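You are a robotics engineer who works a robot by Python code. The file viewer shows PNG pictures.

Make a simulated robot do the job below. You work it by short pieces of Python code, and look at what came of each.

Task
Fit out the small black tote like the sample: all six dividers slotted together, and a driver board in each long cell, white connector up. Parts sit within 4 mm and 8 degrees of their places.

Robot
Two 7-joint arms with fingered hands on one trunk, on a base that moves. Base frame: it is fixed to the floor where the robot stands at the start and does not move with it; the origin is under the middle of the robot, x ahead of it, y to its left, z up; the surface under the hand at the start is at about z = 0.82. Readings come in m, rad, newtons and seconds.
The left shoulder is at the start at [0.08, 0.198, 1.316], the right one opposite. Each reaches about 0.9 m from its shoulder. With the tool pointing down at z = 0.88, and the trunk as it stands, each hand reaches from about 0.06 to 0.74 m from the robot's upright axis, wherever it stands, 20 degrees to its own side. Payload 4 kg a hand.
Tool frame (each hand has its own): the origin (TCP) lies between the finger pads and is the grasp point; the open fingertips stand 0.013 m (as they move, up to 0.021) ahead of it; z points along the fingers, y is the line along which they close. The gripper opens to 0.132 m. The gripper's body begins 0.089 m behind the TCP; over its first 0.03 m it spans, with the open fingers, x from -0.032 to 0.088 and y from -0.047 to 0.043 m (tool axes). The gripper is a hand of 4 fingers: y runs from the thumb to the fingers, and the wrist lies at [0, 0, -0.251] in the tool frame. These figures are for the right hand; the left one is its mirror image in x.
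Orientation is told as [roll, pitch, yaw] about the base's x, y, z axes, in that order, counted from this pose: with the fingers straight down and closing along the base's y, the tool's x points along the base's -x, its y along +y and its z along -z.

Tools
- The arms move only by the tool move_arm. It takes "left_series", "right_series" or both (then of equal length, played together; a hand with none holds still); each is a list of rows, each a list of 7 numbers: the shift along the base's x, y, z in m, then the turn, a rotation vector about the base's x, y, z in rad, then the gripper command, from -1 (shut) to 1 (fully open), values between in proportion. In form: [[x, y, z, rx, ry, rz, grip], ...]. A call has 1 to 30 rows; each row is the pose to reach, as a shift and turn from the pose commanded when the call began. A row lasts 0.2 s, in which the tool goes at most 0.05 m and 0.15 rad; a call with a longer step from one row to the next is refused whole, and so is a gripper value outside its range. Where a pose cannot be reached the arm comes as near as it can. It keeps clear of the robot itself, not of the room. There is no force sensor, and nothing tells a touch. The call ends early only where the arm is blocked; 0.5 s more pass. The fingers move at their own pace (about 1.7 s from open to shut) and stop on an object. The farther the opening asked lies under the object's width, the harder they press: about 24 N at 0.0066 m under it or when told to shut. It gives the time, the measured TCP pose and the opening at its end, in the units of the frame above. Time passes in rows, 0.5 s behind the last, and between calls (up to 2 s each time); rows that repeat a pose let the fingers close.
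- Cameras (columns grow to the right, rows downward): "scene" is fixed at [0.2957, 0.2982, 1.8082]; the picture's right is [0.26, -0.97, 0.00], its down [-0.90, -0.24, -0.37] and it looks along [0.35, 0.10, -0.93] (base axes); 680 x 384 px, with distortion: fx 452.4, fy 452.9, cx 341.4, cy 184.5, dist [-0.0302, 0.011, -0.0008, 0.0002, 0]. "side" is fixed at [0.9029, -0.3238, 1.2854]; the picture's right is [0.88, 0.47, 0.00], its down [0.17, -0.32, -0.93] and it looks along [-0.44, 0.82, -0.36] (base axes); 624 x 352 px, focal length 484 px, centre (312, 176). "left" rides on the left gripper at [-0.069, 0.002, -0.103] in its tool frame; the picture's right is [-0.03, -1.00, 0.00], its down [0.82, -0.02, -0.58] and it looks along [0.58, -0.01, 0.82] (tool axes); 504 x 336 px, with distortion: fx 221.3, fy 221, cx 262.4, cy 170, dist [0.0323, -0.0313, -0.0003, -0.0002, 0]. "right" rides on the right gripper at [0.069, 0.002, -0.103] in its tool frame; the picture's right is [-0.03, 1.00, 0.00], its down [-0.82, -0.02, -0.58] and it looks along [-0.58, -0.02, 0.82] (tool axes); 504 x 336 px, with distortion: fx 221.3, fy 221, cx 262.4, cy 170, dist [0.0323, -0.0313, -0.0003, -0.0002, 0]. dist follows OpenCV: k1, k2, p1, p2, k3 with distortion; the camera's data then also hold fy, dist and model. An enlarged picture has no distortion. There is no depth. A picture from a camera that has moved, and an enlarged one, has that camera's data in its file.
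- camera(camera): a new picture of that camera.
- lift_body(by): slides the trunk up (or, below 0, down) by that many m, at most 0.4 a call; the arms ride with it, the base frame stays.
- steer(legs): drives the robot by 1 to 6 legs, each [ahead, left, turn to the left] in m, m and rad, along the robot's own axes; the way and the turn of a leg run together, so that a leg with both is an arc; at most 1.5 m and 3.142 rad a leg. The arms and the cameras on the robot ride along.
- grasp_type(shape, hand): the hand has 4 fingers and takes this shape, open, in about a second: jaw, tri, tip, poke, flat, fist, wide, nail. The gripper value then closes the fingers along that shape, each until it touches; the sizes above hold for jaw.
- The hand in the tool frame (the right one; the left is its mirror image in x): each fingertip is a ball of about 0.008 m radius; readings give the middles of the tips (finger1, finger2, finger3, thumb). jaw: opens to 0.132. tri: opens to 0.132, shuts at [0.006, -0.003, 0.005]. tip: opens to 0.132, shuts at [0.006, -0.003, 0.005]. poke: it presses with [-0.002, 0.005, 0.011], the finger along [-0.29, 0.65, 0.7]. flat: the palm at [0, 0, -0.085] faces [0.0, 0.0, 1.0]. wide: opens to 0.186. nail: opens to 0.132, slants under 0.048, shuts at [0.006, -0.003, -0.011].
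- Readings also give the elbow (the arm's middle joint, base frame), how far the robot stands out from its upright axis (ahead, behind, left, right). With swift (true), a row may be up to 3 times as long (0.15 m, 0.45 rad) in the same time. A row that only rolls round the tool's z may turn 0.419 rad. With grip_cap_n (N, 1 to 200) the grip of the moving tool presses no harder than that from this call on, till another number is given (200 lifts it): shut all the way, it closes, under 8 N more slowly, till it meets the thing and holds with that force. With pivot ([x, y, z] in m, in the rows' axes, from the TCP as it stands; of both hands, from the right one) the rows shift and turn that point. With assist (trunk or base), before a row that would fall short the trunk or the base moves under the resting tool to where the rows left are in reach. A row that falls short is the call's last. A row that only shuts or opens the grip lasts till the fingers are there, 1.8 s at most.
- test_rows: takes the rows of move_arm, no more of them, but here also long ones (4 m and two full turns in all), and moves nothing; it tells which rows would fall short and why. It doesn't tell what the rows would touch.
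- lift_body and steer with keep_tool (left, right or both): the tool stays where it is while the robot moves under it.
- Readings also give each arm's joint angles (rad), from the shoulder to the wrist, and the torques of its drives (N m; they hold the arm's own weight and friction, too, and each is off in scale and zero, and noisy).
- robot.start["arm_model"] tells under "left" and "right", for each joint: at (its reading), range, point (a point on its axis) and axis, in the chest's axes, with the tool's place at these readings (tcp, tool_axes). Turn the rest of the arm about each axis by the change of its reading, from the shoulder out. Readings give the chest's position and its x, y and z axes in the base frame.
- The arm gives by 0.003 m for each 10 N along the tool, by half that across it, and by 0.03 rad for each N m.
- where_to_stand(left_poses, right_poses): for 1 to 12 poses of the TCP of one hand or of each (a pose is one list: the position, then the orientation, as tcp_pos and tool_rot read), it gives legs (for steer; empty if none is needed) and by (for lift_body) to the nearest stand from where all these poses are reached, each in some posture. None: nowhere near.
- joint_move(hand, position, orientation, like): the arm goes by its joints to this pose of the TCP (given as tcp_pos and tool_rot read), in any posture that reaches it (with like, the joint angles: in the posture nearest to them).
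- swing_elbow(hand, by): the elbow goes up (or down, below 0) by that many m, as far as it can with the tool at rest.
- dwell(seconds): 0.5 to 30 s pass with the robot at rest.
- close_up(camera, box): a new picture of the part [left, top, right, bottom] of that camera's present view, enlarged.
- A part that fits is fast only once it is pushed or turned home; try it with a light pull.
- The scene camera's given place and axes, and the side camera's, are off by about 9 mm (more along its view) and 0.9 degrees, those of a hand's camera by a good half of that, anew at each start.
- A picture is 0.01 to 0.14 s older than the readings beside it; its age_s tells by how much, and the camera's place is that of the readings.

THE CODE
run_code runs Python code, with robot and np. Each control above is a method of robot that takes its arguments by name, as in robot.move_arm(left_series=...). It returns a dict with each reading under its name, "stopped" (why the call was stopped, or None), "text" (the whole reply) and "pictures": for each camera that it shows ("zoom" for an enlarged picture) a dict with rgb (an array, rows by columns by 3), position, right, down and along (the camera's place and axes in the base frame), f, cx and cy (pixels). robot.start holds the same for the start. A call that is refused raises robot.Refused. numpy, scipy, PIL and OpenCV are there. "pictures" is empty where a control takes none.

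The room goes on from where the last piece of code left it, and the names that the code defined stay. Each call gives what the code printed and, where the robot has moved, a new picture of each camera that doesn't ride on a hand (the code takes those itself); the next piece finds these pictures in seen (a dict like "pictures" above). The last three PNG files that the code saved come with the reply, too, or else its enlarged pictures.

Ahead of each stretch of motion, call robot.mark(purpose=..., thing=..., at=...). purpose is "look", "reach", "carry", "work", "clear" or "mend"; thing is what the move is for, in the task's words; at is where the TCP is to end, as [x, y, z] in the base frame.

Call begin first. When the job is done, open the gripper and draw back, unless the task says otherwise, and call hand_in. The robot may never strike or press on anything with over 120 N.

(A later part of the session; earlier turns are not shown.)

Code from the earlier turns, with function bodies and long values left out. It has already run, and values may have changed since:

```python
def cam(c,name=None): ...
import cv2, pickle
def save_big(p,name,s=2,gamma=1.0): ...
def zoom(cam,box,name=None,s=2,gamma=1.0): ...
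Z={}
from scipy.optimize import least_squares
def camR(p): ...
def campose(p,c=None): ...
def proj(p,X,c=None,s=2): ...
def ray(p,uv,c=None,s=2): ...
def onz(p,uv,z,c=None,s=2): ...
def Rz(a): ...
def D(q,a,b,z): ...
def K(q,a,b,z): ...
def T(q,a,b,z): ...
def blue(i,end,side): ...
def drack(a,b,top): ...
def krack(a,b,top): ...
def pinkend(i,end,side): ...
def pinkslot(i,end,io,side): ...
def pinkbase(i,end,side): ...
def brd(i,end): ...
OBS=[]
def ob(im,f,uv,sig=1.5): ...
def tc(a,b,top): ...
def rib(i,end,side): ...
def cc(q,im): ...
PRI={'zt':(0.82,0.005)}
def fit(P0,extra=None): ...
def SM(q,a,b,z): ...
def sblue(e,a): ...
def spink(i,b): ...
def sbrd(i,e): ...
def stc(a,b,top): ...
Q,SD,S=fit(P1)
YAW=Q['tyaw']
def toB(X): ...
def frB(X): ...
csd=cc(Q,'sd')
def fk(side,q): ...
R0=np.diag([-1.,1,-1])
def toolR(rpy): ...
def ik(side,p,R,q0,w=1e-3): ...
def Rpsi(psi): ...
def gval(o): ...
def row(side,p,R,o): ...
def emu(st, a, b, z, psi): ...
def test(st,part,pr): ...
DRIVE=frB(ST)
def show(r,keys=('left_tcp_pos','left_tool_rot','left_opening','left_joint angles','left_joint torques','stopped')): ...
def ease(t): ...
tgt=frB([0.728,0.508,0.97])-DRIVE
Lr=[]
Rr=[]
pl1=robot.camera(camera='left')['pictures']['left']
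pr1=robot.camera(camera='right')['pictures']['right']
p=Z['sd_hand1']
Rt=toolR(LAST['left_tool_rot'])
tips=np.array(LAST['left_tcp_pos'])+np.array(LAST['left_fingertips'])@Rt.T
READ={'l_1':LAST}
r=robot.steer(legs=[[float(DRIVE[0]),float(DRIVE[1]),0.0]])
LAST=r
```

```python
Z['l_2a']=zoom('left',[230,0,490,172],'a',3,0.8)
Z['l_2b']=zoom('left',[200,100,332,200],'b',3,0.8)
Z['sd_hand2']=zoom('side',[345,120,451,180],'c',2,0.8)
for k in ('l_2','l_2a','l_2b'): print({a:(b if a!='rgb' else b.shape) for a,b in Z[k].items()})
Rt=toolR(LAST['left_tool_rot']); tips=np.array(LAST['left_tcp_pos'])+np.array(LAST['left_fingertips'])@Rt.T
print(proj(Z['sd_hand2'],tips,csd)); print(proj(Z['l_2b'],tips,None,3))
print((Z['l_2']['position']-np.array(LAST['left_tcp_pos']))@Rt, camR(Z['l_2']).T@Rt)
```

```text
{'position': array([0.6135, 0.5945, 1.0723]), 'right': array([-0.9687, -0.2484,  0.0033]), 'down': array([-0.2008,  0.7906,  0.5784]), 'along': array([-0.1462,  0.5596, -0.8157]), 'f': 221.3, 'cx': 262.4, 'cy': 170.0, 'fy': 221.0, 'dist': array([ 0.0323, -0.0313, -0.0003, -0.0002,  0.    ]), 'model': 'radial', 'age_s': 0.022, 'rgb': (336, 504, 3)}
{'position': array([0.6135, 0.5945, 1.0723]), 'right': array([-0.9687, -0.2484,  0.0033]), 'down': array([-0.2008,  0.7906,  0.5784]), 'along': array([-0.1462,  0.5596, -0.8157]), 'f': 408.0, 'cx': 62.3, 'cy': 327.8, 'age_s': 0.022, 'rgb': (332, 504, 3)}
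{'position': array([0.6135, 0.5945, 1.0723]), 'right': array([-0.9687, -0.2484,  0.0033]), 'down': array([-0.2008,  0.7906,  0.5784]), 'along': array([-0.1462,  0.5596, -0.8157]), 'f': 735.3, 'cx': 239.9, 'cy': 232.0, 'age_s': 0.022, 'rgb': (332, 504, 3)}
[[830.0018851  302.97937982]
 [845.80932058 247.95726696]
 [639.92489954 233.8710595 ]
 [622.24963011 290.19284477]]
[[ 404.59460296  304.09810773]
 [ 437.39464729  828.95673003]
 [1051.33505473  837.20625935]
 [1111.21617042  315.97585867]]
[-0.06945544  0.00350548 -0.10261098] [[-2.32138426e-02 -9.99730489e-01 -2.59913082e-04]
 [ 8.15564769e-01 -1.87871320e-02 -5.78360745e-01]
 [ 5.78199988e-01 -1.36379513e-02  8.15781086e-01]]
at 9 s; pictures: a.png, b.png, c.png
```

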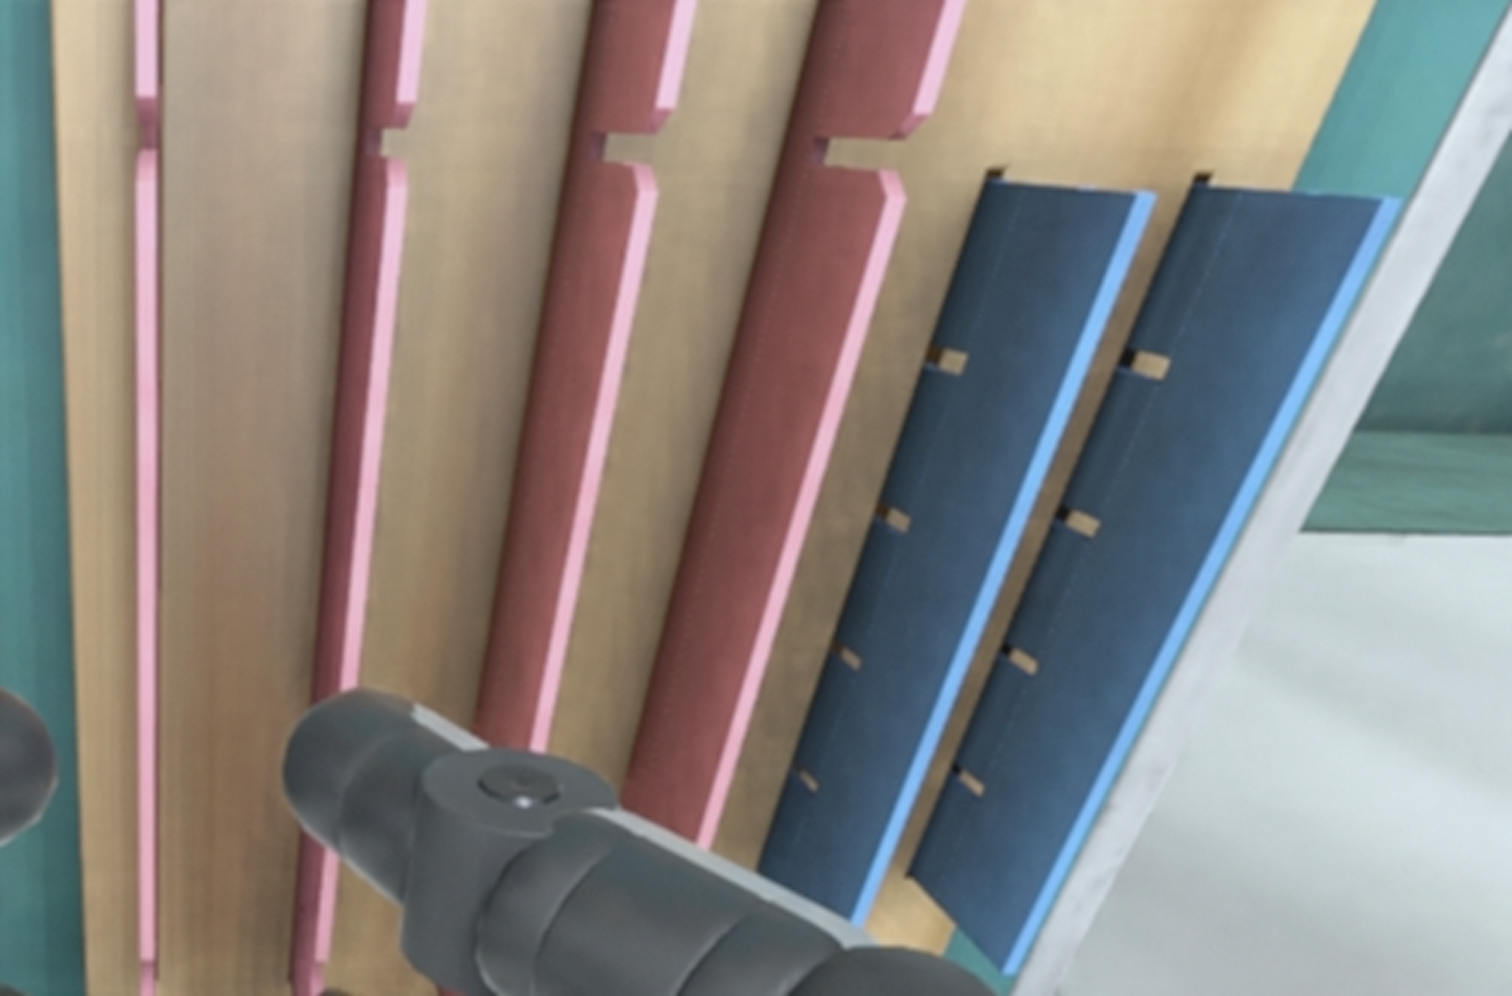

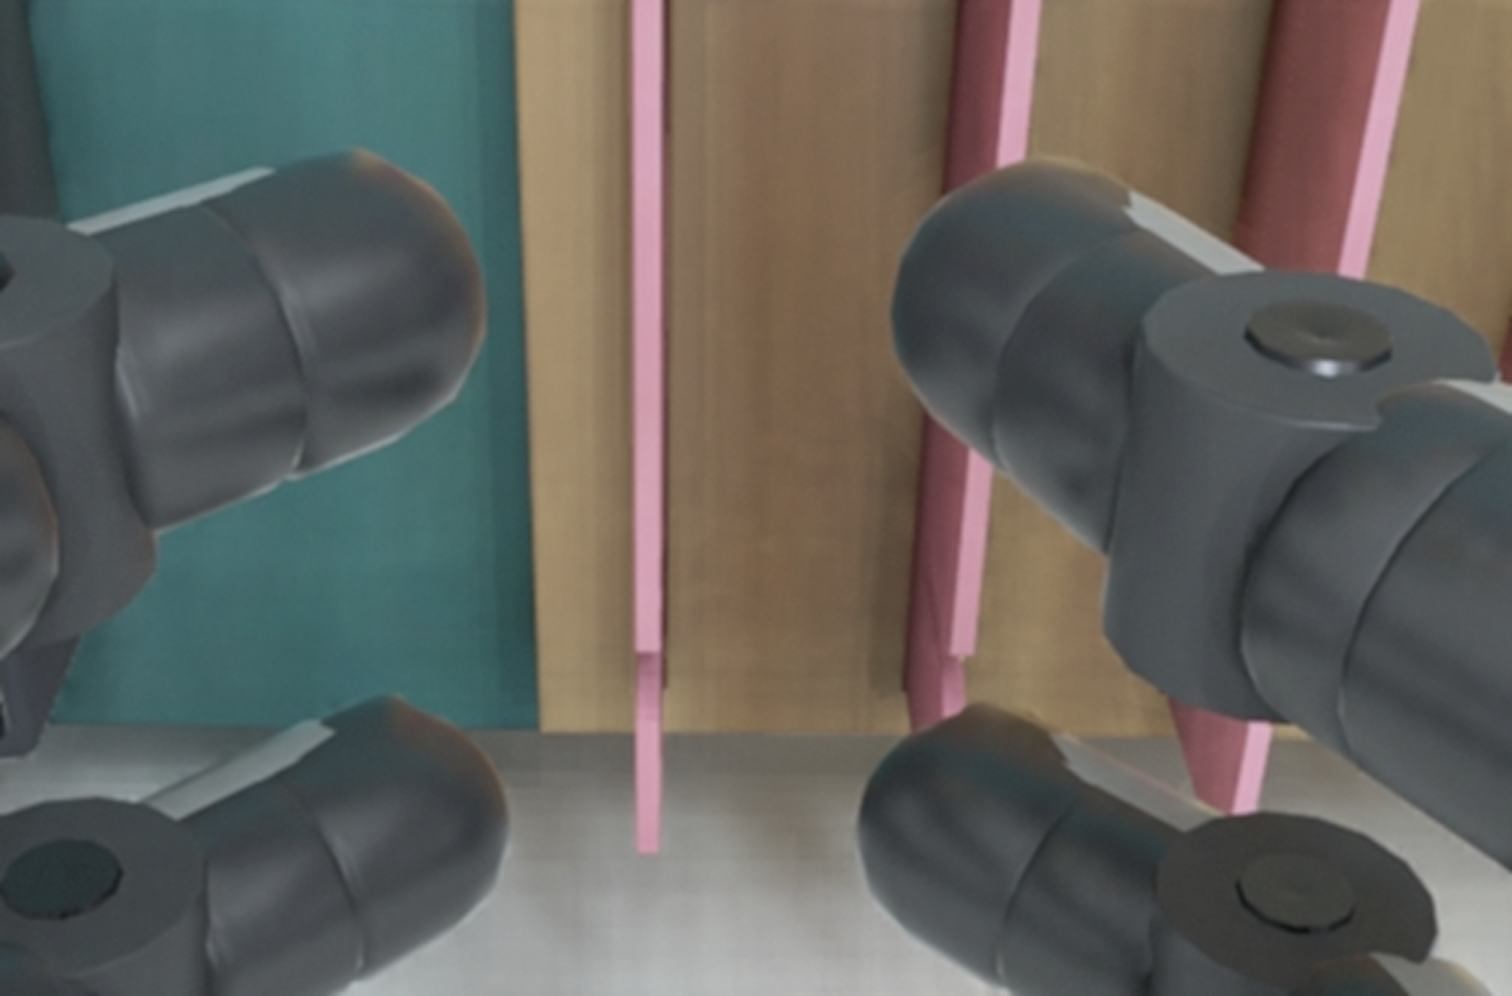

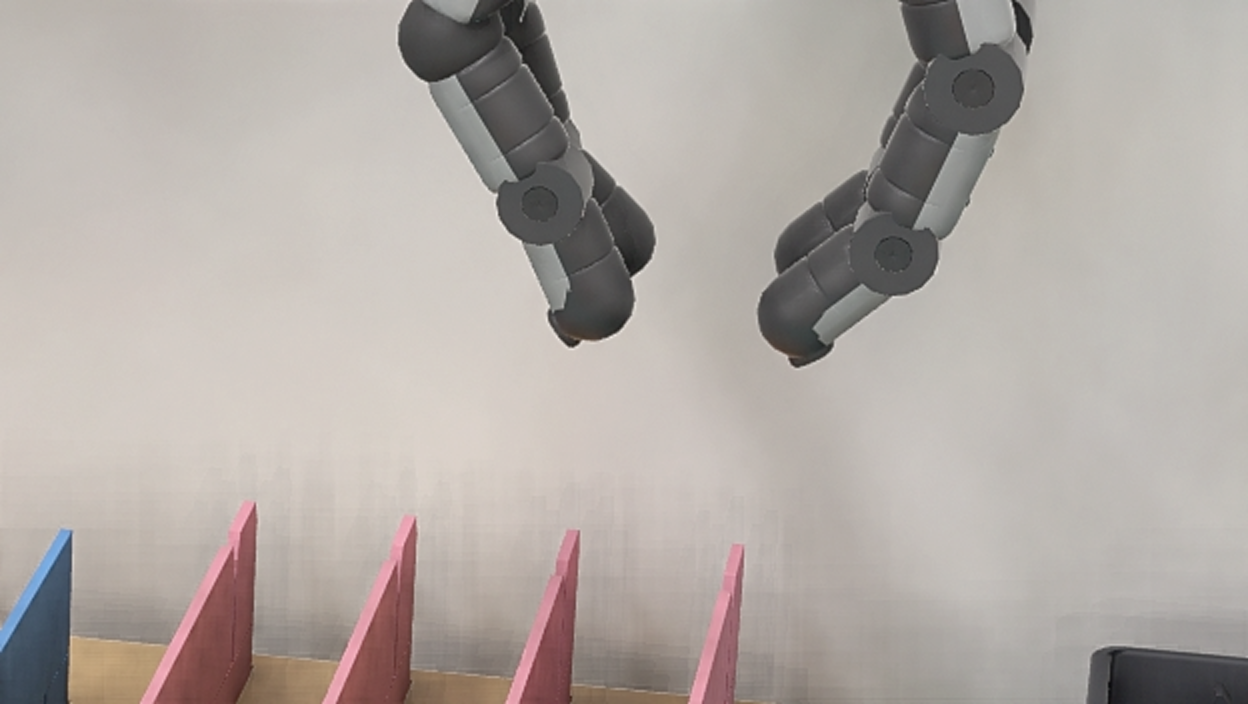

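```python
import math,time
def Rz(a):
    c,s=math.cos(a),math.sin(a); return np.array([[c,-s,0],[s,c,0],[0,0,1.]])
def Ry(a):
    c,s=math.cos(a),math.sin(a); return np.array([[c,0,s],[0,1.,0],[-s,0,c]])
def SM(q,a,b,z): return np.array([q['sx'],q['sy'],q['sz']])+Rz(q['syaw'])@Ry(-q['stilt'])@np.array([a,b,z])
def rv(v): return cv2.Rodrigues(np.array(v,float))[0]
def lg(R): return cv2.Rodrigues(R)[0].ravel()
MNT_t=np.array([-0.0695,0.0025,-0.1028])
MNT_R=camR(dict(right=[-0.0240,-0.9997,-0.0005],down=[0.816,-0.0194,-0.5778],along=[0.5777,-0.0145,0.8161]))
STN={}   # station -> readings
IMST={}  # picture -> station
SCALE={}
def station(name,r,pic):
    p=np.array(r['left_tcp_pos']); R=toolR(r['left_tool_rot'])
    Rc=camR(pic)@MNT_R.T; pc=np.array(pic['position'])-Rc@MNT_t
    Rm=R@rv(0.5*lg(R.T@Rc)); pm=0.5*(p+pc)
    STN[name]=dict(p=pm,R=Rm,r=r,o=r['left_opening'])
    for i in range(6):
        Q.setdefault('%s_%d'%(name,i),0.); PRI['%s_%d'%(name,i)]=(0,0.0008 if i<3 else 0.0025)
    return pm,Rm
def v6(q,n): return np.array([q[n+str(i)] for i in range(6)])
def toolpose(q,st):
    c=v6(q,st+'_'); return STN[st]['p']+c[:3], rv(c[3:])@STN[st]['R']
def TL(q,st,X):
    p,R=toolpose(q,st); return p+R@np.array(X)
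_cr={}
def impose(q,im):
    if im.startswith('l_'):
        p,R=toolpose(q,IMST[im]); c=v6(q,'l')
        return R@MNT_R@rv(c[3:]), p+R@(MNT_t+c[:3])
    key=(im,id(Z[im]))
    if key not in _cr: _cr[key]=camR(Z[im])
    R=_cr[key]; c=v6(q,im.split('_')[0])
    return R@rv(c[3:]), np.array(Z[im]['position'])+R@c[:3]
def PJ(q,im,X,pose=None):
    p=Z[im]; R,t=pose or impose(q,im); Y=(np.atleast_2d(X)-t)@R
    x=Y[:,0]/Y[:,2]; y=Y[:,1]/Y[:,2]
    if 'dist' in p:
        k1,k2,p1,p2,k3=p['dist']; r2=x*x+y*y; d=1+k1*r2+k2*r2*r2+k3*r2**3
        x,y=x*d+2*p1*x*y+p2*(r2+2*x*x), y*d+p1*(r2+2*y*y)+2*p2*x*y
    return np.c_[x*p['f']+p['cx'],y*p.get('fy',p['f'])+p['cy']]*SCALE.get(im,2)
def RAY(q,im,uv):
    p=Z[im]; R,t=impose(q,im); u,v=np.array(uv,float)/SCALE.get(im,2)
    x=(u-p['cx'])/p['f']; y=(v-p['cy'])/p.get('fy',p['f'])
    if 'dist' in p: x,y=cv2.undistortPoints(np.array([[[x,y]]]),np.eye(3),np.array(p['dist']))[0,0]
    d=R@np.array([x,y,1.]); return t,d/np.linalg.norm(d)
def ONP(q,im,uv,ax,val):
    t,d=RAY(q,im,uv); t=toB(t); d=toB(d); return t+d*(val-t[ax])/d[ax]
LOBS=[]  # point lies on the picture of a model line
def lob(im,f1,f2,uv,sig=1.5): LOBS.append((im,f1,f2,np.array(uv,float),sig))
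def fit(P0,free=None,verbose=True):
    keys=[k for k in P0 if free is None or free(k)]
    G={}
    for o in OBS: G.setdefault(o[0],[]).append(o)
    GL={}
    for o in LOBS: GL.setdefault(o[0],[]).append(o)
    A={im:(np.array([o[2] for o in l]),np.array([np.broadcast_to(o[3],2) for o in l],float)) for im,l in G.items()}
    def res(x):
        q=dict(P0); q.update(zip(keys,x)); r=[]
        for im,l in G.items(): r.append(((PJ(q,im,np.array([o[1](q) for o in l]))-A[im][0])/A[im][1]).ravel())
        for im,l in GL.items():
            ps=impose(q,im); a=PJ(q,im,np.array([o[1](q) for o in l]),ps); b=PJ(q,im,np.array([o[2](q) for o in l]),ps)
            d=b-a; d/=np.linalg.norm(d,axis=1)[:,None]; e=np.array([o[3] for o in l])-a
            r.append((d[:,0]*e[:,1]-d[:,1]*e[:,0])/np.array([o[4] for o in l]))
        r.append(np.array([(q[k]-PRI[k][0])/PRI[k][1] if k in PRI else (q[k]-P0[k])/0.2 for k in keys]))
        for f in EXTRA: r.append(np.atleast_1d(f(q)))
        return np.concatenate(r)
    S=least_squares(res,[P0[k] for k in keys],x_scale=0.002,loss='soft_l1',f_scale=2,max_nfev=15,ftol=1e-4)
    cov=np.linalg.pinv(S.jac.T@S.jac); q=dict(P0); q.update(zip(keys,S.x))
    if verbose:
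        print('cost',round(S.cost,1),len(S.fun))
        for im,f,uv,sig in OBS:
            e=PJ(q,im,f(q))[0]-uv
            if np.abs(e/sig).max()>2.5: print('  off',im,uv,e.round(1))
    return q,dict(zip(keys,np.sqrt(np.diag(cov))))
EXTRA=[]
for i in range(6): Q['l%d'%i]=0.; PRI['l%d'%i]=(0,0.004 if i<3 else 0.006)
station('s1',READ['l_1'],Z['l_1']); station('s2',READ['l_2'],Z['l_2'])
IMST.update(l_1='s1',l_2='s2',l_2a='s2',l_2b='s2'); SCALE.update(l_2a=3,l_2b=3)
def tip(st,sx,sy): return lambda q: TL(q,st,[sx*0.018,sy*(STN[st]['o']/2+0.008),0.0052])
for (sx,sy),uv in {(-1,1):(338,303),(-1,-1):(1040,313),(1,1):(382,825),(1,-1):(986,833)}.items(): ob('l_2b',tip('s2',sx,sy),uv,np.array([5,10.]))
ob('sd_hand1',tip('s1',-1,1),(737,622),4);ob('sd_hand1',tip('s1',1,-1),(594,522),4);ob('sd_hand1',tip('s1',-1,-1),(516,602),4)
ob('sd_hand2',tip('s2',-1,1),(798,318),4);ob('sd_hand2',tip('s2',-1,-1),(594,300),4);ob('sd_hand2',tip('s2',1,-1),(616,241),4);ob('sd_hand2',tip('s2',1,1),(813,258),5)
for i,(o,n) in {3:((147,97),(147,177)),2:((406,101),(398,182)),1:((667,108),(647,191)),0:((925,115),(895,199))}.items():
    ob('l_2a',pinkslot(i,-1,1,0),o,2);ob('l_2a',pinkslot(i,-1,-1,0),n,np.array([2,4.]))
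ob('l_2a',blue(1,-1,1),(1137,191),2);ob('l_2a',blue(1,-1,-1),(1157,192),2);ob('l_2a',blue(0,-1,1),(1382,197),2);ob('l_2a',blue(0,-1,-1),(1402,198),2);ob('l_2a',blue(0,1,0),(1010,974),2)
ob('l_2b',pinkslot(3,1,-1,0),(648,652),2);ob('l_2b',pinkend(3,1,0),(648,853),2);ob('l_2b',pinkslot(2,1,-1,0),(962,656),2);ob('l_2b',drack(1,1,1),(540,731),2)
ob('l_1',blue(1,1,0),(395,550),2);ob('l_1',blue(0,1,0),(436,550),2);ob('l_1',drack(-1,1,1),(464,533),2);ob('l_1',drack(1,-1,1),(148,360),2)
t0=time.time(); Q,SD=fit(Q); print(time.time()-t0)
def report():
    for k in ('zt','dyaw','tyaw','kyaw','pZ','pS','pL','rp','gL','gZ','bL'): print(k,round(Q[k],4),'+-',round(SD.get(k,0),4),end=' | ')
    print('\nmount',v6(Q,'l').round(4),'sc',v6(Q,'sc').round(4),'sd',v6(Q,'sd').round(4))
    print('tote',toB(T(Q,0,0,0)).round(4),'rack',toB(D(Q,0,0,0)).round(4),'boards',toB(K(Q,0,0,0)).round(4))
report()
for s in STN: print(s,v6(Q,s+'_').round(4),toB(toolpose(Q,s)[0]).round(4), lg(Rz(-YAW)@toolpose(Q,s)[1]@Rpsi(-90).T@Rz(YAW)).round(4))
print([toB(D(Q,Q['p%d'%i],0,Q['pZ'])).round(4) for i in range(4)])
```

```text
cost 49.1 511
3.496168375015259
zt 0.8208 +- 0.0009 | dyaw 0.2278 +- 0.0027 | tyaw 0.2275 +- 0.0029 | kyaw 0.2282 +- 0.0027 | pZ 0.0582 +- 0.0004 | pS 0.0679 +- 0.0002 | pL 0.1908 +- 0.0013 | rp 0.026 +- 0.0001 | gL 0.1198 +- 0.0004 | gZ 0.0829 +- 0.0004 | bL 0.1287 +- 0.0004 | 
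mount [-0.0017 -0.0027 -0.0033 -0.0033  0.0002  0.0064] sc [ 0.0026  0.0016 -0.0034 -0.0033  0.0066  0.0009] sd [-0.0014  0.0004 -0.0029 -0.0001 -0.007   0.0027]
tote [0.8753 0.4982 0.8208] rack [0.6489 0.5074 0.8208] boards [0.6473 0.0477 0.8208]
s1 [ 0.0004  0.     -0.0002  0.0026 -0.0005 -0.001 ] [0.5    0.2841 0.9701] [ 0.0058 -0.0018  0.0042]
s2 [-0.0006 -0.0001 -0.     -0.0013  0.0015 -0.0001] [0.73   0.5073 0.9696] [-0.0006  0.0046 -0.0044]
[array([0.6318, 0.5075, 0.879 ]), array([0.6658, 0.5073, 0.879 ]), array([0.6998, 0.5072, 0.879 ]), array([0.7338, 0.5071, 0.879 ])]
at 9 s; pictures: none, as the robot has not moved
```

```python
YAW=0.2277
# commanded pose of the left hand, kept in bench axes: position, psi (deg), small tilt vector, opening
p_,R_=toolpose(Q,'s2')
def Rof(psi,tilt=(0,0)): return Rz(YAW)@rv([tilt[0],tilt[1],0])@Rz(np.radians(psi))@R0
def decomp(R,psi_near):
    M=Rz(-YAW)@R@R0.T; zax=M[:,2]; tl=np.cross([0,0,1.],zax); tl=tl/max(np.linalg.norm(tl),1e-12)*np.arcsin(min(1,np.linalg.norm(tl)))
    N=rv(tl).T@M; psi=np.degrees(np.arctan2(N[1,0],N[0,0])); psi+=360*round((psi_near-psi)/360); return psi,tl[:2]
psi_,tl_=decomp(R_,-90)
C=np.r_[toB(p_),psi_,tl_,0.022]; print(C)
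def W(a=None,b=None,z=None,psi=None,tx=None,ty=None,o=None,base=None):
    w=np.array(C if base is None else base,float)
    for i,v in enumerate((a,b,z,psi,tx,ty,o)):
        if v is not None: w[i]=v
    return w
def plan(wps,vs,blend=0.02,wmax=0.14):
    # wps: way points; vs: top step per row on each leg; corners are rounded
    P=[np.array(C)]+[np.array(w) for w in wps]
    if np.isscalar(vs): vs=[vs]*len(wps)
    pts=[P[0]]; lim=[]
    def add(x,v): pts.append(x); lim.append(v)
    def L(a,b): return np.linalg.norm(b[:3]-a[:3])
    for i in range(1,len(P)):
        a,b=P[i-1],P[i]; s0=pts[-1]
        if i<len(P)-1:
            c=P[i+1]; bl=blend[i-1] if not np.isscalar(blend) else blend
            f1=min(0.5,bl/max(L(a,b),1e-9)); f2=min(0.5,bl/max(L(b,c),1e-9))
            e=b+(a-b)*f1; g=b+(c-b)*f2
            for k in range(1,61): add(s0+(e-s0)*k/60,vs[i-1])
            for k in range(1,31):
                t=k/30; add((1-t)**2*e+2*t*(1-t)*b+t*t*g,vs[i-1]*(1-t)+vs[i]*t)
        else:
            for k in range(1,61): add(s0+(b-s0)*k/60,vs[i-1])
    pts=np.array(pts); d=np.diff(pts,axis=0); lim=np.array(lim)
    dt=np.maximum.reduce([np.linalg.norm(d[:,:3],axis=1)/lim,np.sqrt(np.radians(d[:,3])**2+d[:,4]**2+d[:,5]**2)/wmax,np.abs(d[:,6])/0.014])+1e-9
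    tt=np.r_[0,np.cumsum(dt)]; Tt=tt[-1]
    if Tt<=1: ts=[Tt]
    else:
        n=int(np.ceil(Tt+1.0)); wgt=np.ones(n); wgt[0]=0.55; wgt[-1]=0.45
        ts=np.cumsum(wgt)/wgt.sum()*Tt
    return np.array([[np.interp(t,tt,pts[:,j]) for j in range(7)] for t in ts])
def torows(way):
    Rc=Rof(C[3],C[4:6]); rows=[]
    for w in way:
        rows.append([float(x) for x in np.r_[frB(w[:3]-C[:3]),lg(Rof(w[3],w[4:6])@Rc.T),gval(w[6])]])
    return rows
def meas(r=None):
    r=r or LAST; psi,tl=decomp(toolR(r['left_tool_rot']),C[3]); return np.r_[toB(r['left_tcp_pos']),psi,tl,r['left_opening']]
LOG=[]
def run(way,check=True,**kw):
    global C,LAST
    rows=torows(way)
    if check:
        t=robot.test_rows(left_series=rows)['text']
        if 'every row is in reach' not in t: print('NOT RUN:',t); return None
    r=robot.move_arm(left_series=rows,**kw); LAST=r
    if r['stopped']: print('STOPPED',r['stopped'],r['text'])
    C=np.array(way[-1]); m=meas(); LOG.append((C.copy(),m,r))
    np.set_printoptions(suppress=True,linewidth=160)
    print('t',r['t'],'rows',len(rows),'cmd',C.round(4),'meas-cmd',(m-C).round(4),'open',r['left_opening'])
    return r
def go(wps,vs=0.04,blend=0.02,**kw): return run(plan(wps,vs,blend),**kw)
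NS=[2]
def look(boxes=(),gamma=0.8,full=True):
    NS[0]+=1; k=NS[0]; nm='l_%d'%k
    r=robot.camera(camera='left'); Z[nm]=r['pictures']['left']; st='s%d'%k; station(st,LAST,Z[nm]); IMST[nm]=st
    if full: save_big(Z[nm],'f',2,gamma)
    for j,b in enumerate(boxes):
        n=nm+'abc'[j]; Z[n]=zoom('left',list(b),'abc'[j],3,gamma); IMST[n]=st; SCALE[n]=3
    psi,tl=decomp(STN[st]['R'],C[3]); STN[st]['C']=C.copy()
    print(st,'pose',toB(STN[st]['p']).round(4),round(psi,2),tl.round(4)); return st
g=toB(D(Q,Q['p3'],0,Q['pZ'])); print(g)
robot.mark(purpose='reach',thing='pink divider',at=[float(x) for x in frB([g[0],g[1],0.880])])
go([W(g[0],g[1],0.897,-90,0,0,0.012)],0.025)
look([(196,0,328,88),(196,110,328,198)],full=False)
Z['sd_h3']=zoom('side',[350,150,456,210],'c',2,0.8)
```

```text
[ 7.28004120e-01  5.10219196e-01  9.69599119e-01 -9.00276349e+01
 -5.82846308e-04  4.61563632e-03  2.20000000e-02]
[0.73175294 0.50996883 0.87904606]
t 10.3 rows 4 cmd [  0.7318   0.51     0.897  -90.       0.       0.       0.012 ] meas-cmd [-0.0018 -0.0003  0.0022 -0.0517  0.002   0.001   0.0002] open 0.0122
s3 pose [0.7303 0.5097 0.8988] -90.03 [0.002  0.0013]
at 10 s; pictures: scene, side, a.png, b.png, c.png
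```

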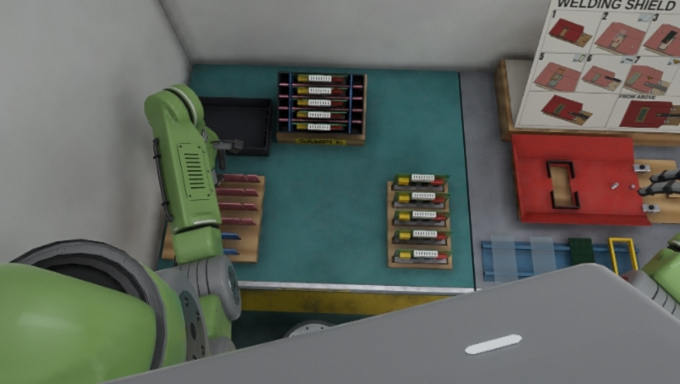

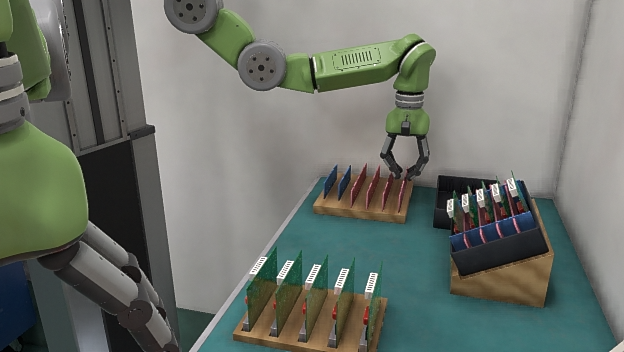

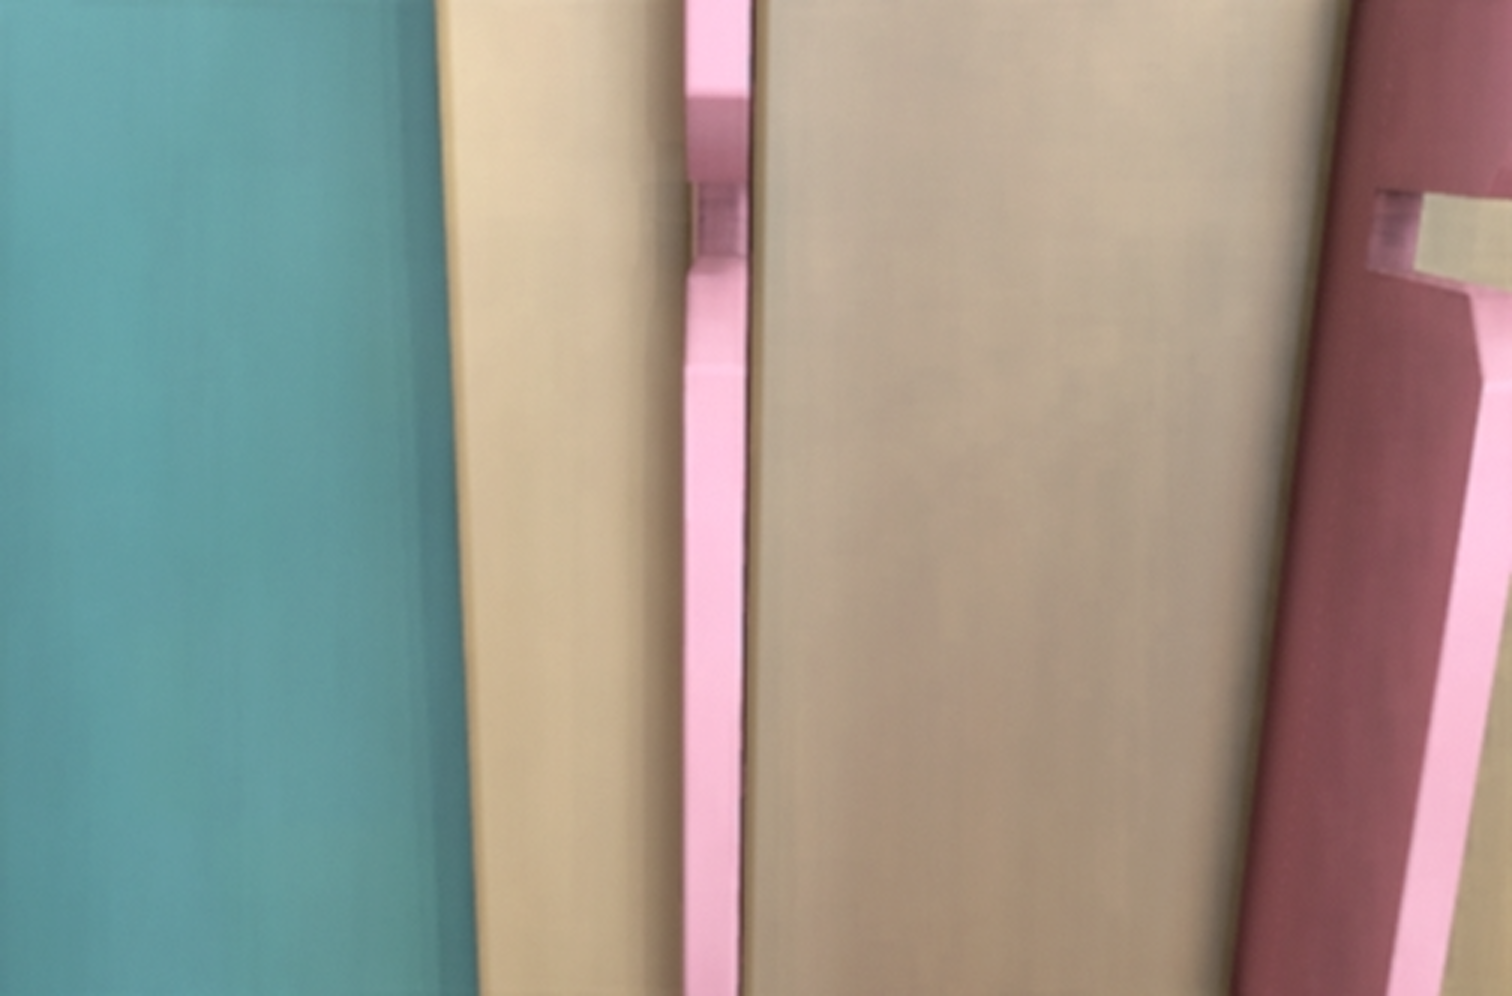

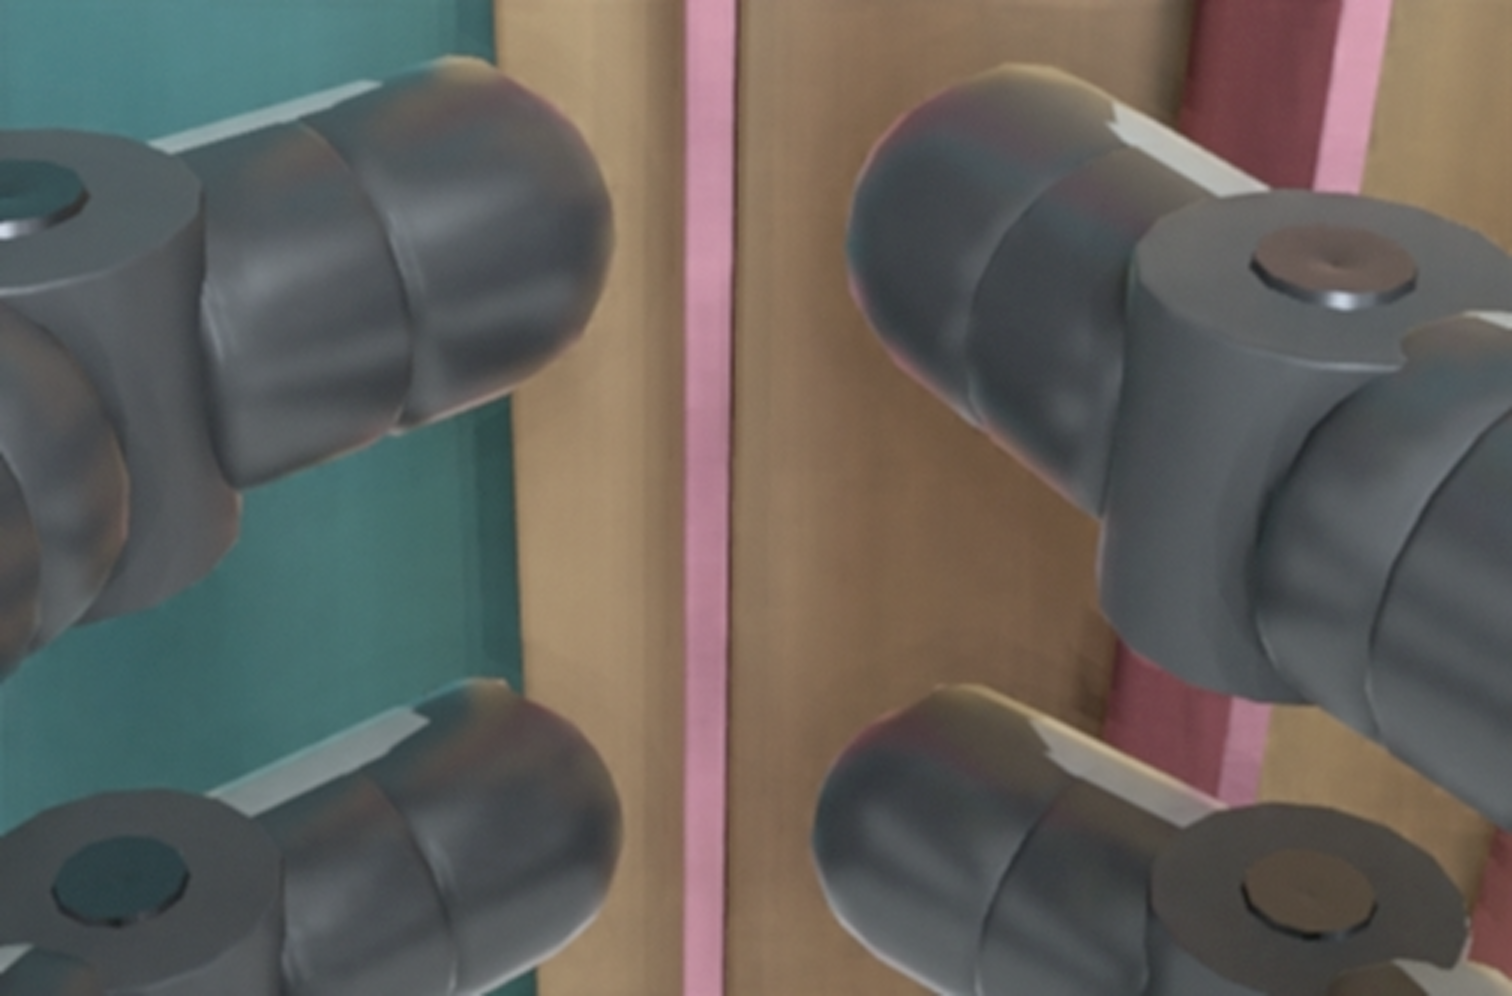

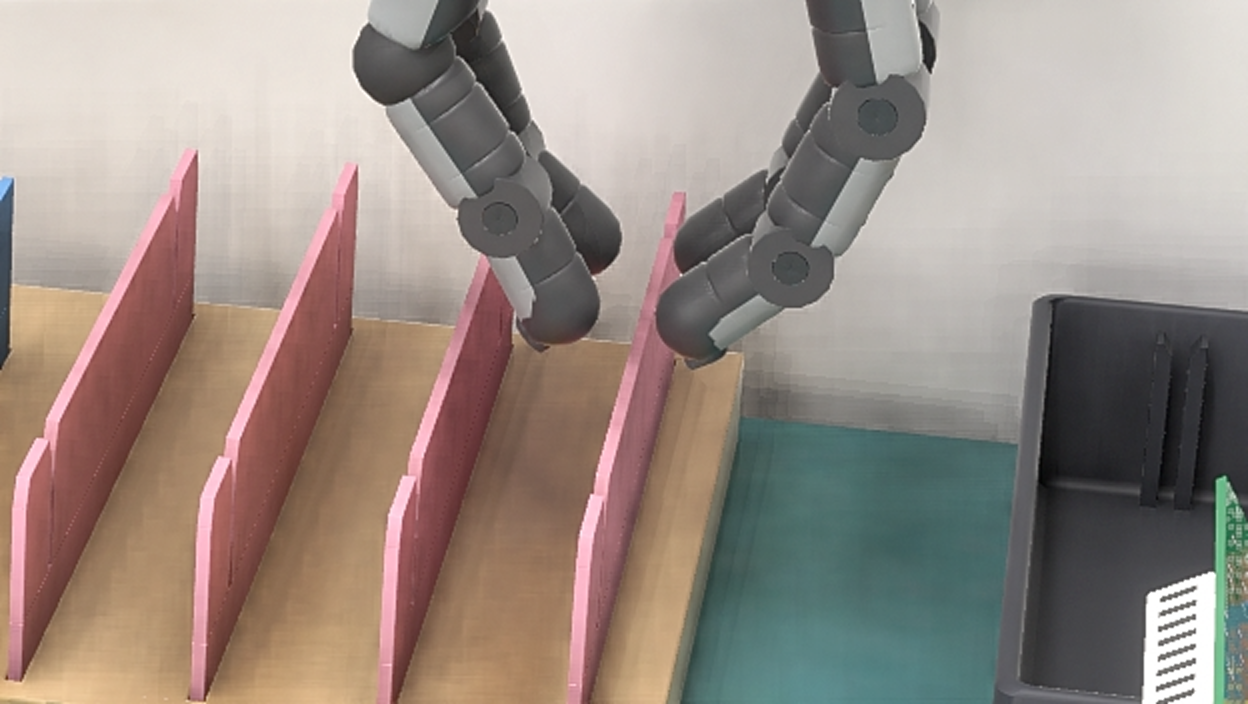

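```python
IMST['l_3']='s3'
for (sx,sy),uv in {(-1,1):(446,228),(-1,-1):(1015,240),(1,1):(477,825),(1,-1):(958,835)}.items(): ob('l_3b',tip('s3',sx,sy),uv,np.array([5,10.]))
ob('l_3a',pinkslot(3,-1,1,0),(717,96),2);ob('l_3a',pinkslot(3,-1,-1,0),(716,367),np.array([2,4.]));ob('l_3a',pinkslot(2,-1,-1,1),(1482,385),4)
def pline(i,side): return pinkend(i,-1,side),pinkend(i,1,side)
for im,side,uv in [('l_3a',1,(684,950)),('l_3a',-1,(738,950)),('l_3b',1,(685,50)),('l_3b',-1,(735,50)),('l_3b',1,(685,950)),('l_3b',-1,(723,950))]: lob(im,*pline(3,side),uv,2)
for im,side,uv in [('l_3a',1,(1393,950)),('l_3a',-1,(1448,950)),('l_3b',1,(1335,50)),('l_3b',-1,(1384,50)),('l_3b',1,(1226,750)),('l_3b',-1,(1265,750))]: lob(im,*pline(2,side),uv,2)
ob('sd_h3',tip('s3',-1,1),(697,320),4);ob('sd_h3',tip('s3',-1,-1),(559,305),4);ob('sd_h3',tip('s3',1,-1),(583,238),4);ob('sd_h3',tip('s3',1,1),(712,250),4)
Q,SD=fit(Q); report()
def spose(s,q=None):
    p,R=toolpose(q or Q,s); psi,tl=decomp(R,STN[s].get('C',C)[3]); return np.r_[toB(p),psi,tl]
for s in STN: print(s,v6(Q,s+'_').round(4),spose(s).round(4))
print([toB(D(Q,Q['p%d'%i],0,Q['pZ'])).round(4) for i in range(4)],Q['pT'])
def edge(q,im,uv,ax,val): return ONP(q,im,uv,ax,val).round(4)
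zt=Q['zt']
print('slot bottom',ONP(Q,'l_3a',(1376,190),0,toB(D(Q,Q['p2']+0.0014,0,0))[0]),ONP(Q,'l_3a',(1368,268),0,toB(D(Q,Q['p2']+0.0014,0,0))[0]),'mouth end',ONP(Q,'l_3a',(1469,291),0,toB(D(Q,Q['p2']+0.0014,0,0))[0]))
```

```text
cost 64.1 551
  off sd_h3 [583. 238.] [-10.6   2.7]
zt 0.8206 +- 0.0007 | dyaw 0.2289 +- 0.0024 | tyaw 0.2287 +- 0.0027 | kyaw 0.2292 +- 0.0025 | pZ 0.0584 +- 0.0004 | pS 0.068 +- 0.0002 | pL 0.1909 +- 0.0013 | rp 0.0261 +- 0.0001 | gL 0.12 +- 0.0003 | gZ 0.083 +- 0.0004 | bL 0.1289 +- 0.0004 | 
mount [-0.0018 -0.0025 -0.0033 -0.003   0.0007  0.0055] sc [ 0.0029  0.0018 -0.0043 -0.0032  0.0064 -0.0001] sd [-0.0005  0.0006 -0.004  -0.0001 -0.0081  0.0024]
tote [0.8733 0.5019 0.8206] rack [0.6466 0.51   0.8206] boards [0.6474 0.0499 0.8206]
s1 [ 0.0002 -0.0002 -0.0003  0.0027 -0.0005 -0.0009] [  0.4986   0.2859   0.97   -89.5293   0.006   -0.0018]
s2 [-0.0008  0.      0.     -0.0011  0.002  -0.0002] [  0.7278   0.5104   0.9696 -90.0335  -0.0003   0.0051]
s3 [ 0.0003  0.0001  0.      0.0002 -0.0003 -0.0002] [  0.7306   0.5098   0.8989 -90.0397   0.0022   0.0009]
[array([0.6295, 0.51  , 0.879 ]), array([0.6636, 0.51  , 0.879 ]), array([0.6976, 0.5101, 0.879 ]), array([0.7316, 0.5101, 0.879 ])] 0.002598426562447306
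slot bottom [0.69898526 0.44048439 0.85172513] [0.69898526 0.44372507 0.85230636] mouth end [0.69898526 0.4436869  0.8741479 ]
at 10 s; pictures: none, as the robot has not moved
```

```python
OFF=spose('s3')-STN['s3']['C'][:6]; print(OFF.round(4))
g=toB(D(Q,Q['p3'],0,Q['pZ']))
w=W(g[0]-OFF[0],g[1]-OFF[1],g[2]-0.0045+0.0052-OFF[2],-90+0.1,-0.001,-0.001,0.012)
way=list(plan([w],0.012))+[W(o=0,base=w)]
run(way,grip_cap_n=16)
print(LAST['left_fingertips'])
look([(196,0,328,88),(196,110,328,198)],full=False)
Z['sd_h4']=zoom('side',[350,150,456,210],'c',2,0.8)
```

```text
[-0.0011 -0.0002  0.0019 -0.0397  0.0022  0.0009]
t 12.3 rows 4 cmd [  0.7327   0.5103   0.8778 -89.9     -0.001   -0.001    0.    ] meas-cmd [-0.0005 -0.0003  0.0008 -0.2663  0.003   0.002   0.0002] open 0.0002
[[-0.0174, 0.0067, 0.0045], [0.0179, 0.0071, 0.0052], [0.0179, -0.0055, 0.0043], [-0.0175, -0.0052, 0.0053]]
s4 pose [0.7322 0.5099 0.879 ] -90.08 [0.0022 0.0004]
at 12 s; pictures: scene, side, a.png, b.png, c.png
```

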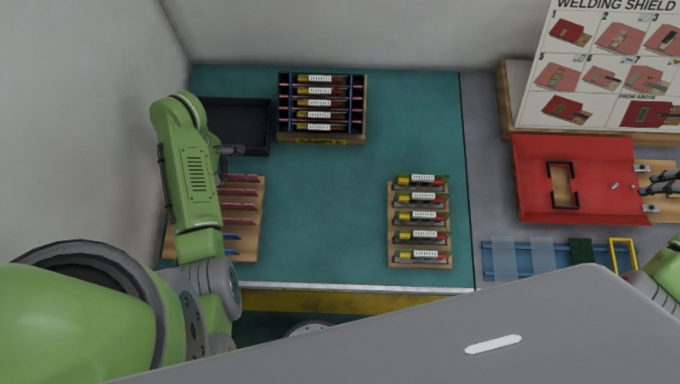

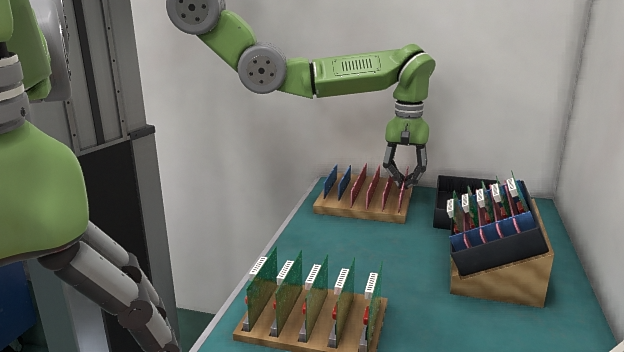

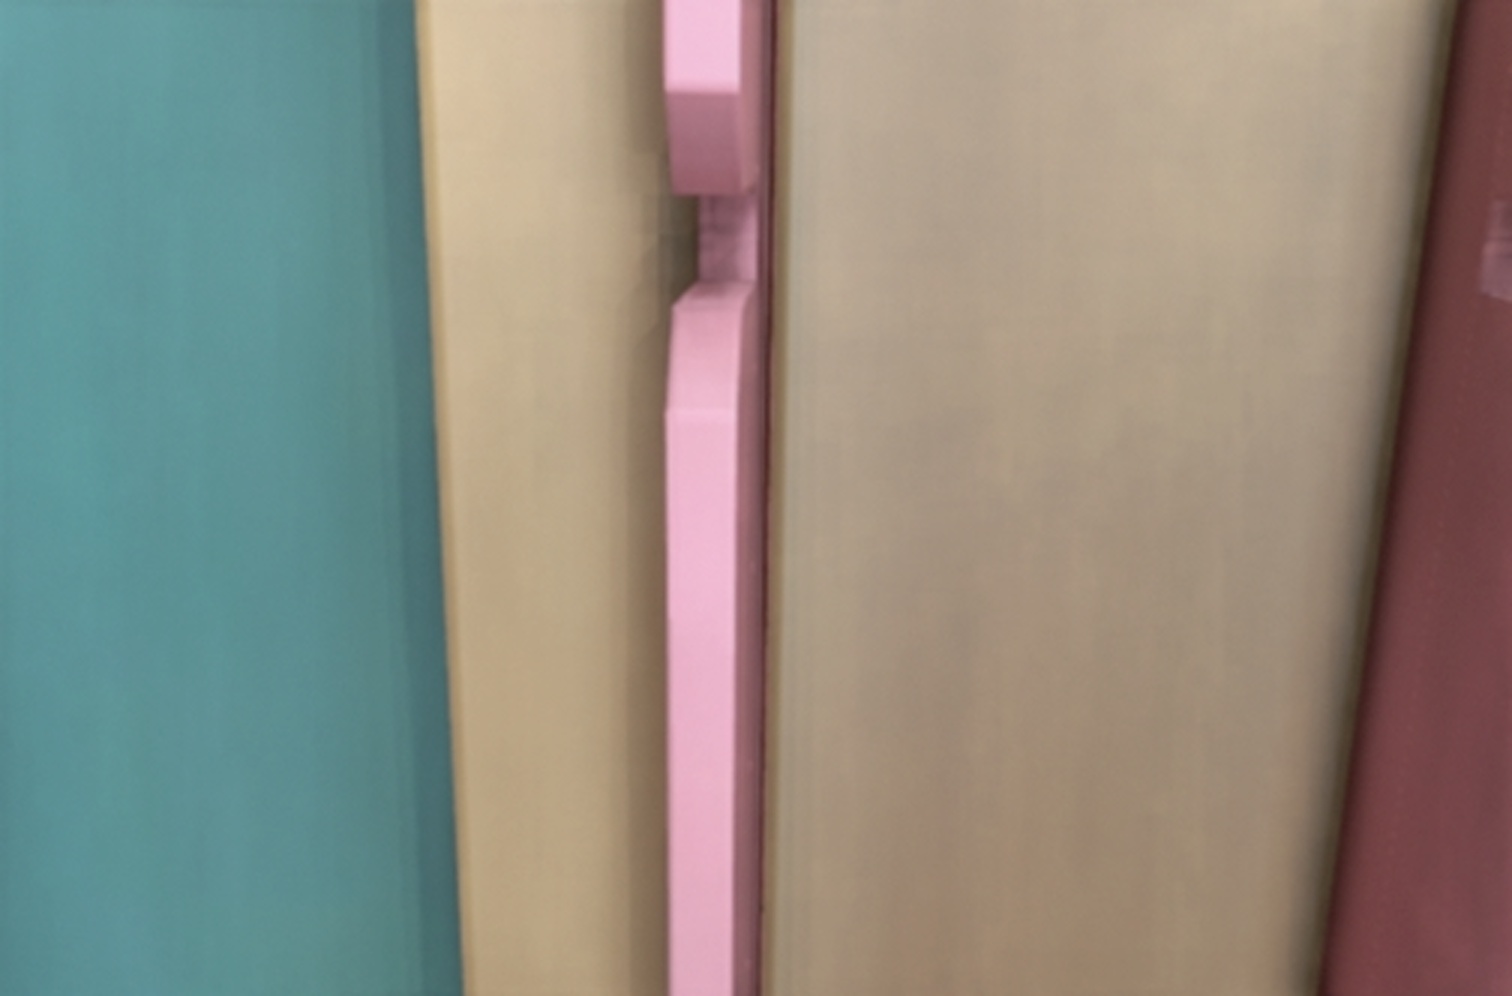

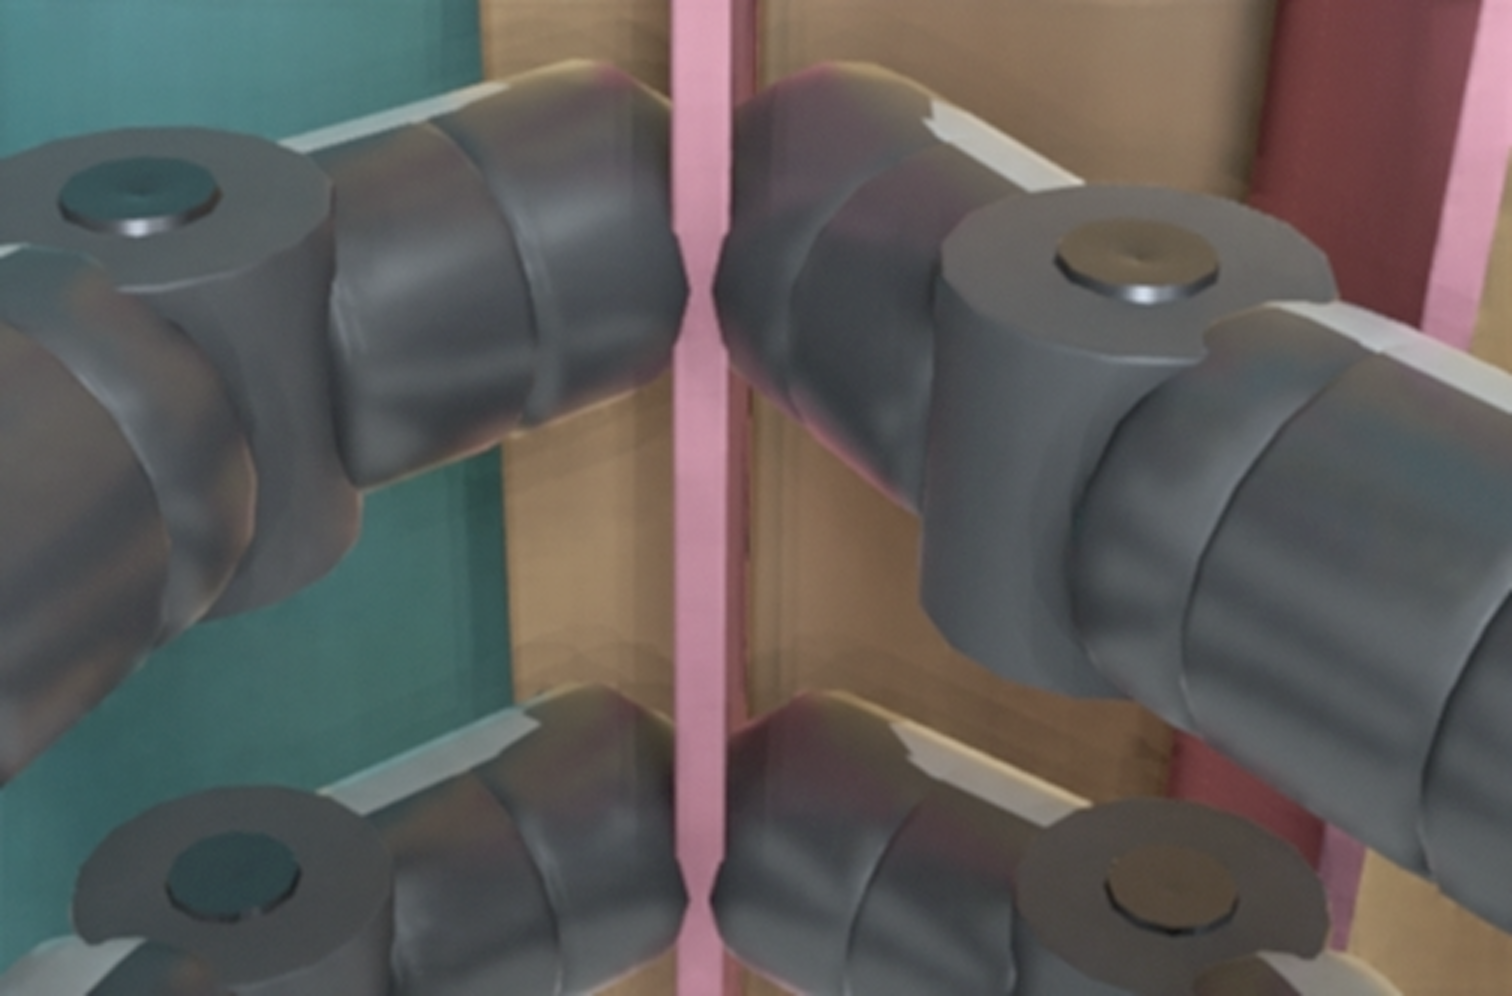

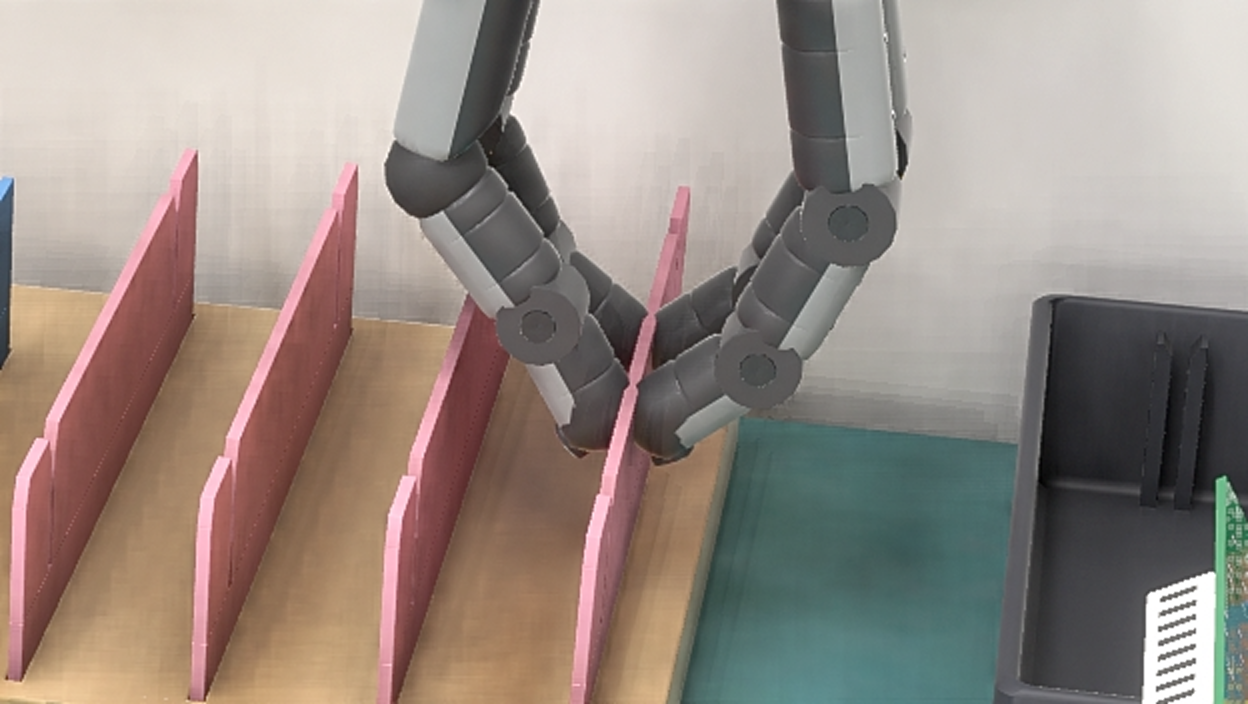

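```python
robot.mark(purpose='carry',thing='pink divider',at=[float(x) for x in T(Q,1.5*Q['rp'],0,0.06)])
go([W(z=0.90),W(a=C[0]+0.004,z=0.937)],[0.008,0.02],blend=0.005)
print(LAST['left_fingertips'])
look([(196,0,328,88),(196,110,328,198)],full=False)
Z['sd_h5']=zoom('side',[350,145,456,205],'c',2,0.8)
```

```text
t 13.9 rows 6 cmd [  0.7367   0.5103   0.937  -89.9     -0.001   -0.001    0.    ] meas-cmd [-0.0018 -0.0012  0.0024 -0.1518  0.003  -0.      0.0002] open 0.0002
[[-0.0174, 0.0067, 0.0045], [0.0179, 0.0071, 0.0052], [0.0179, -0.0055, 0.0043], [-0.0175, -0.0052, 0.0053]]
s5 pose [0.735  0.5095 0.9395] -89.96 [ 0.0022 -0.0017]
at 14 s; pictures: scene, side, a.png, b.png, c.png
```

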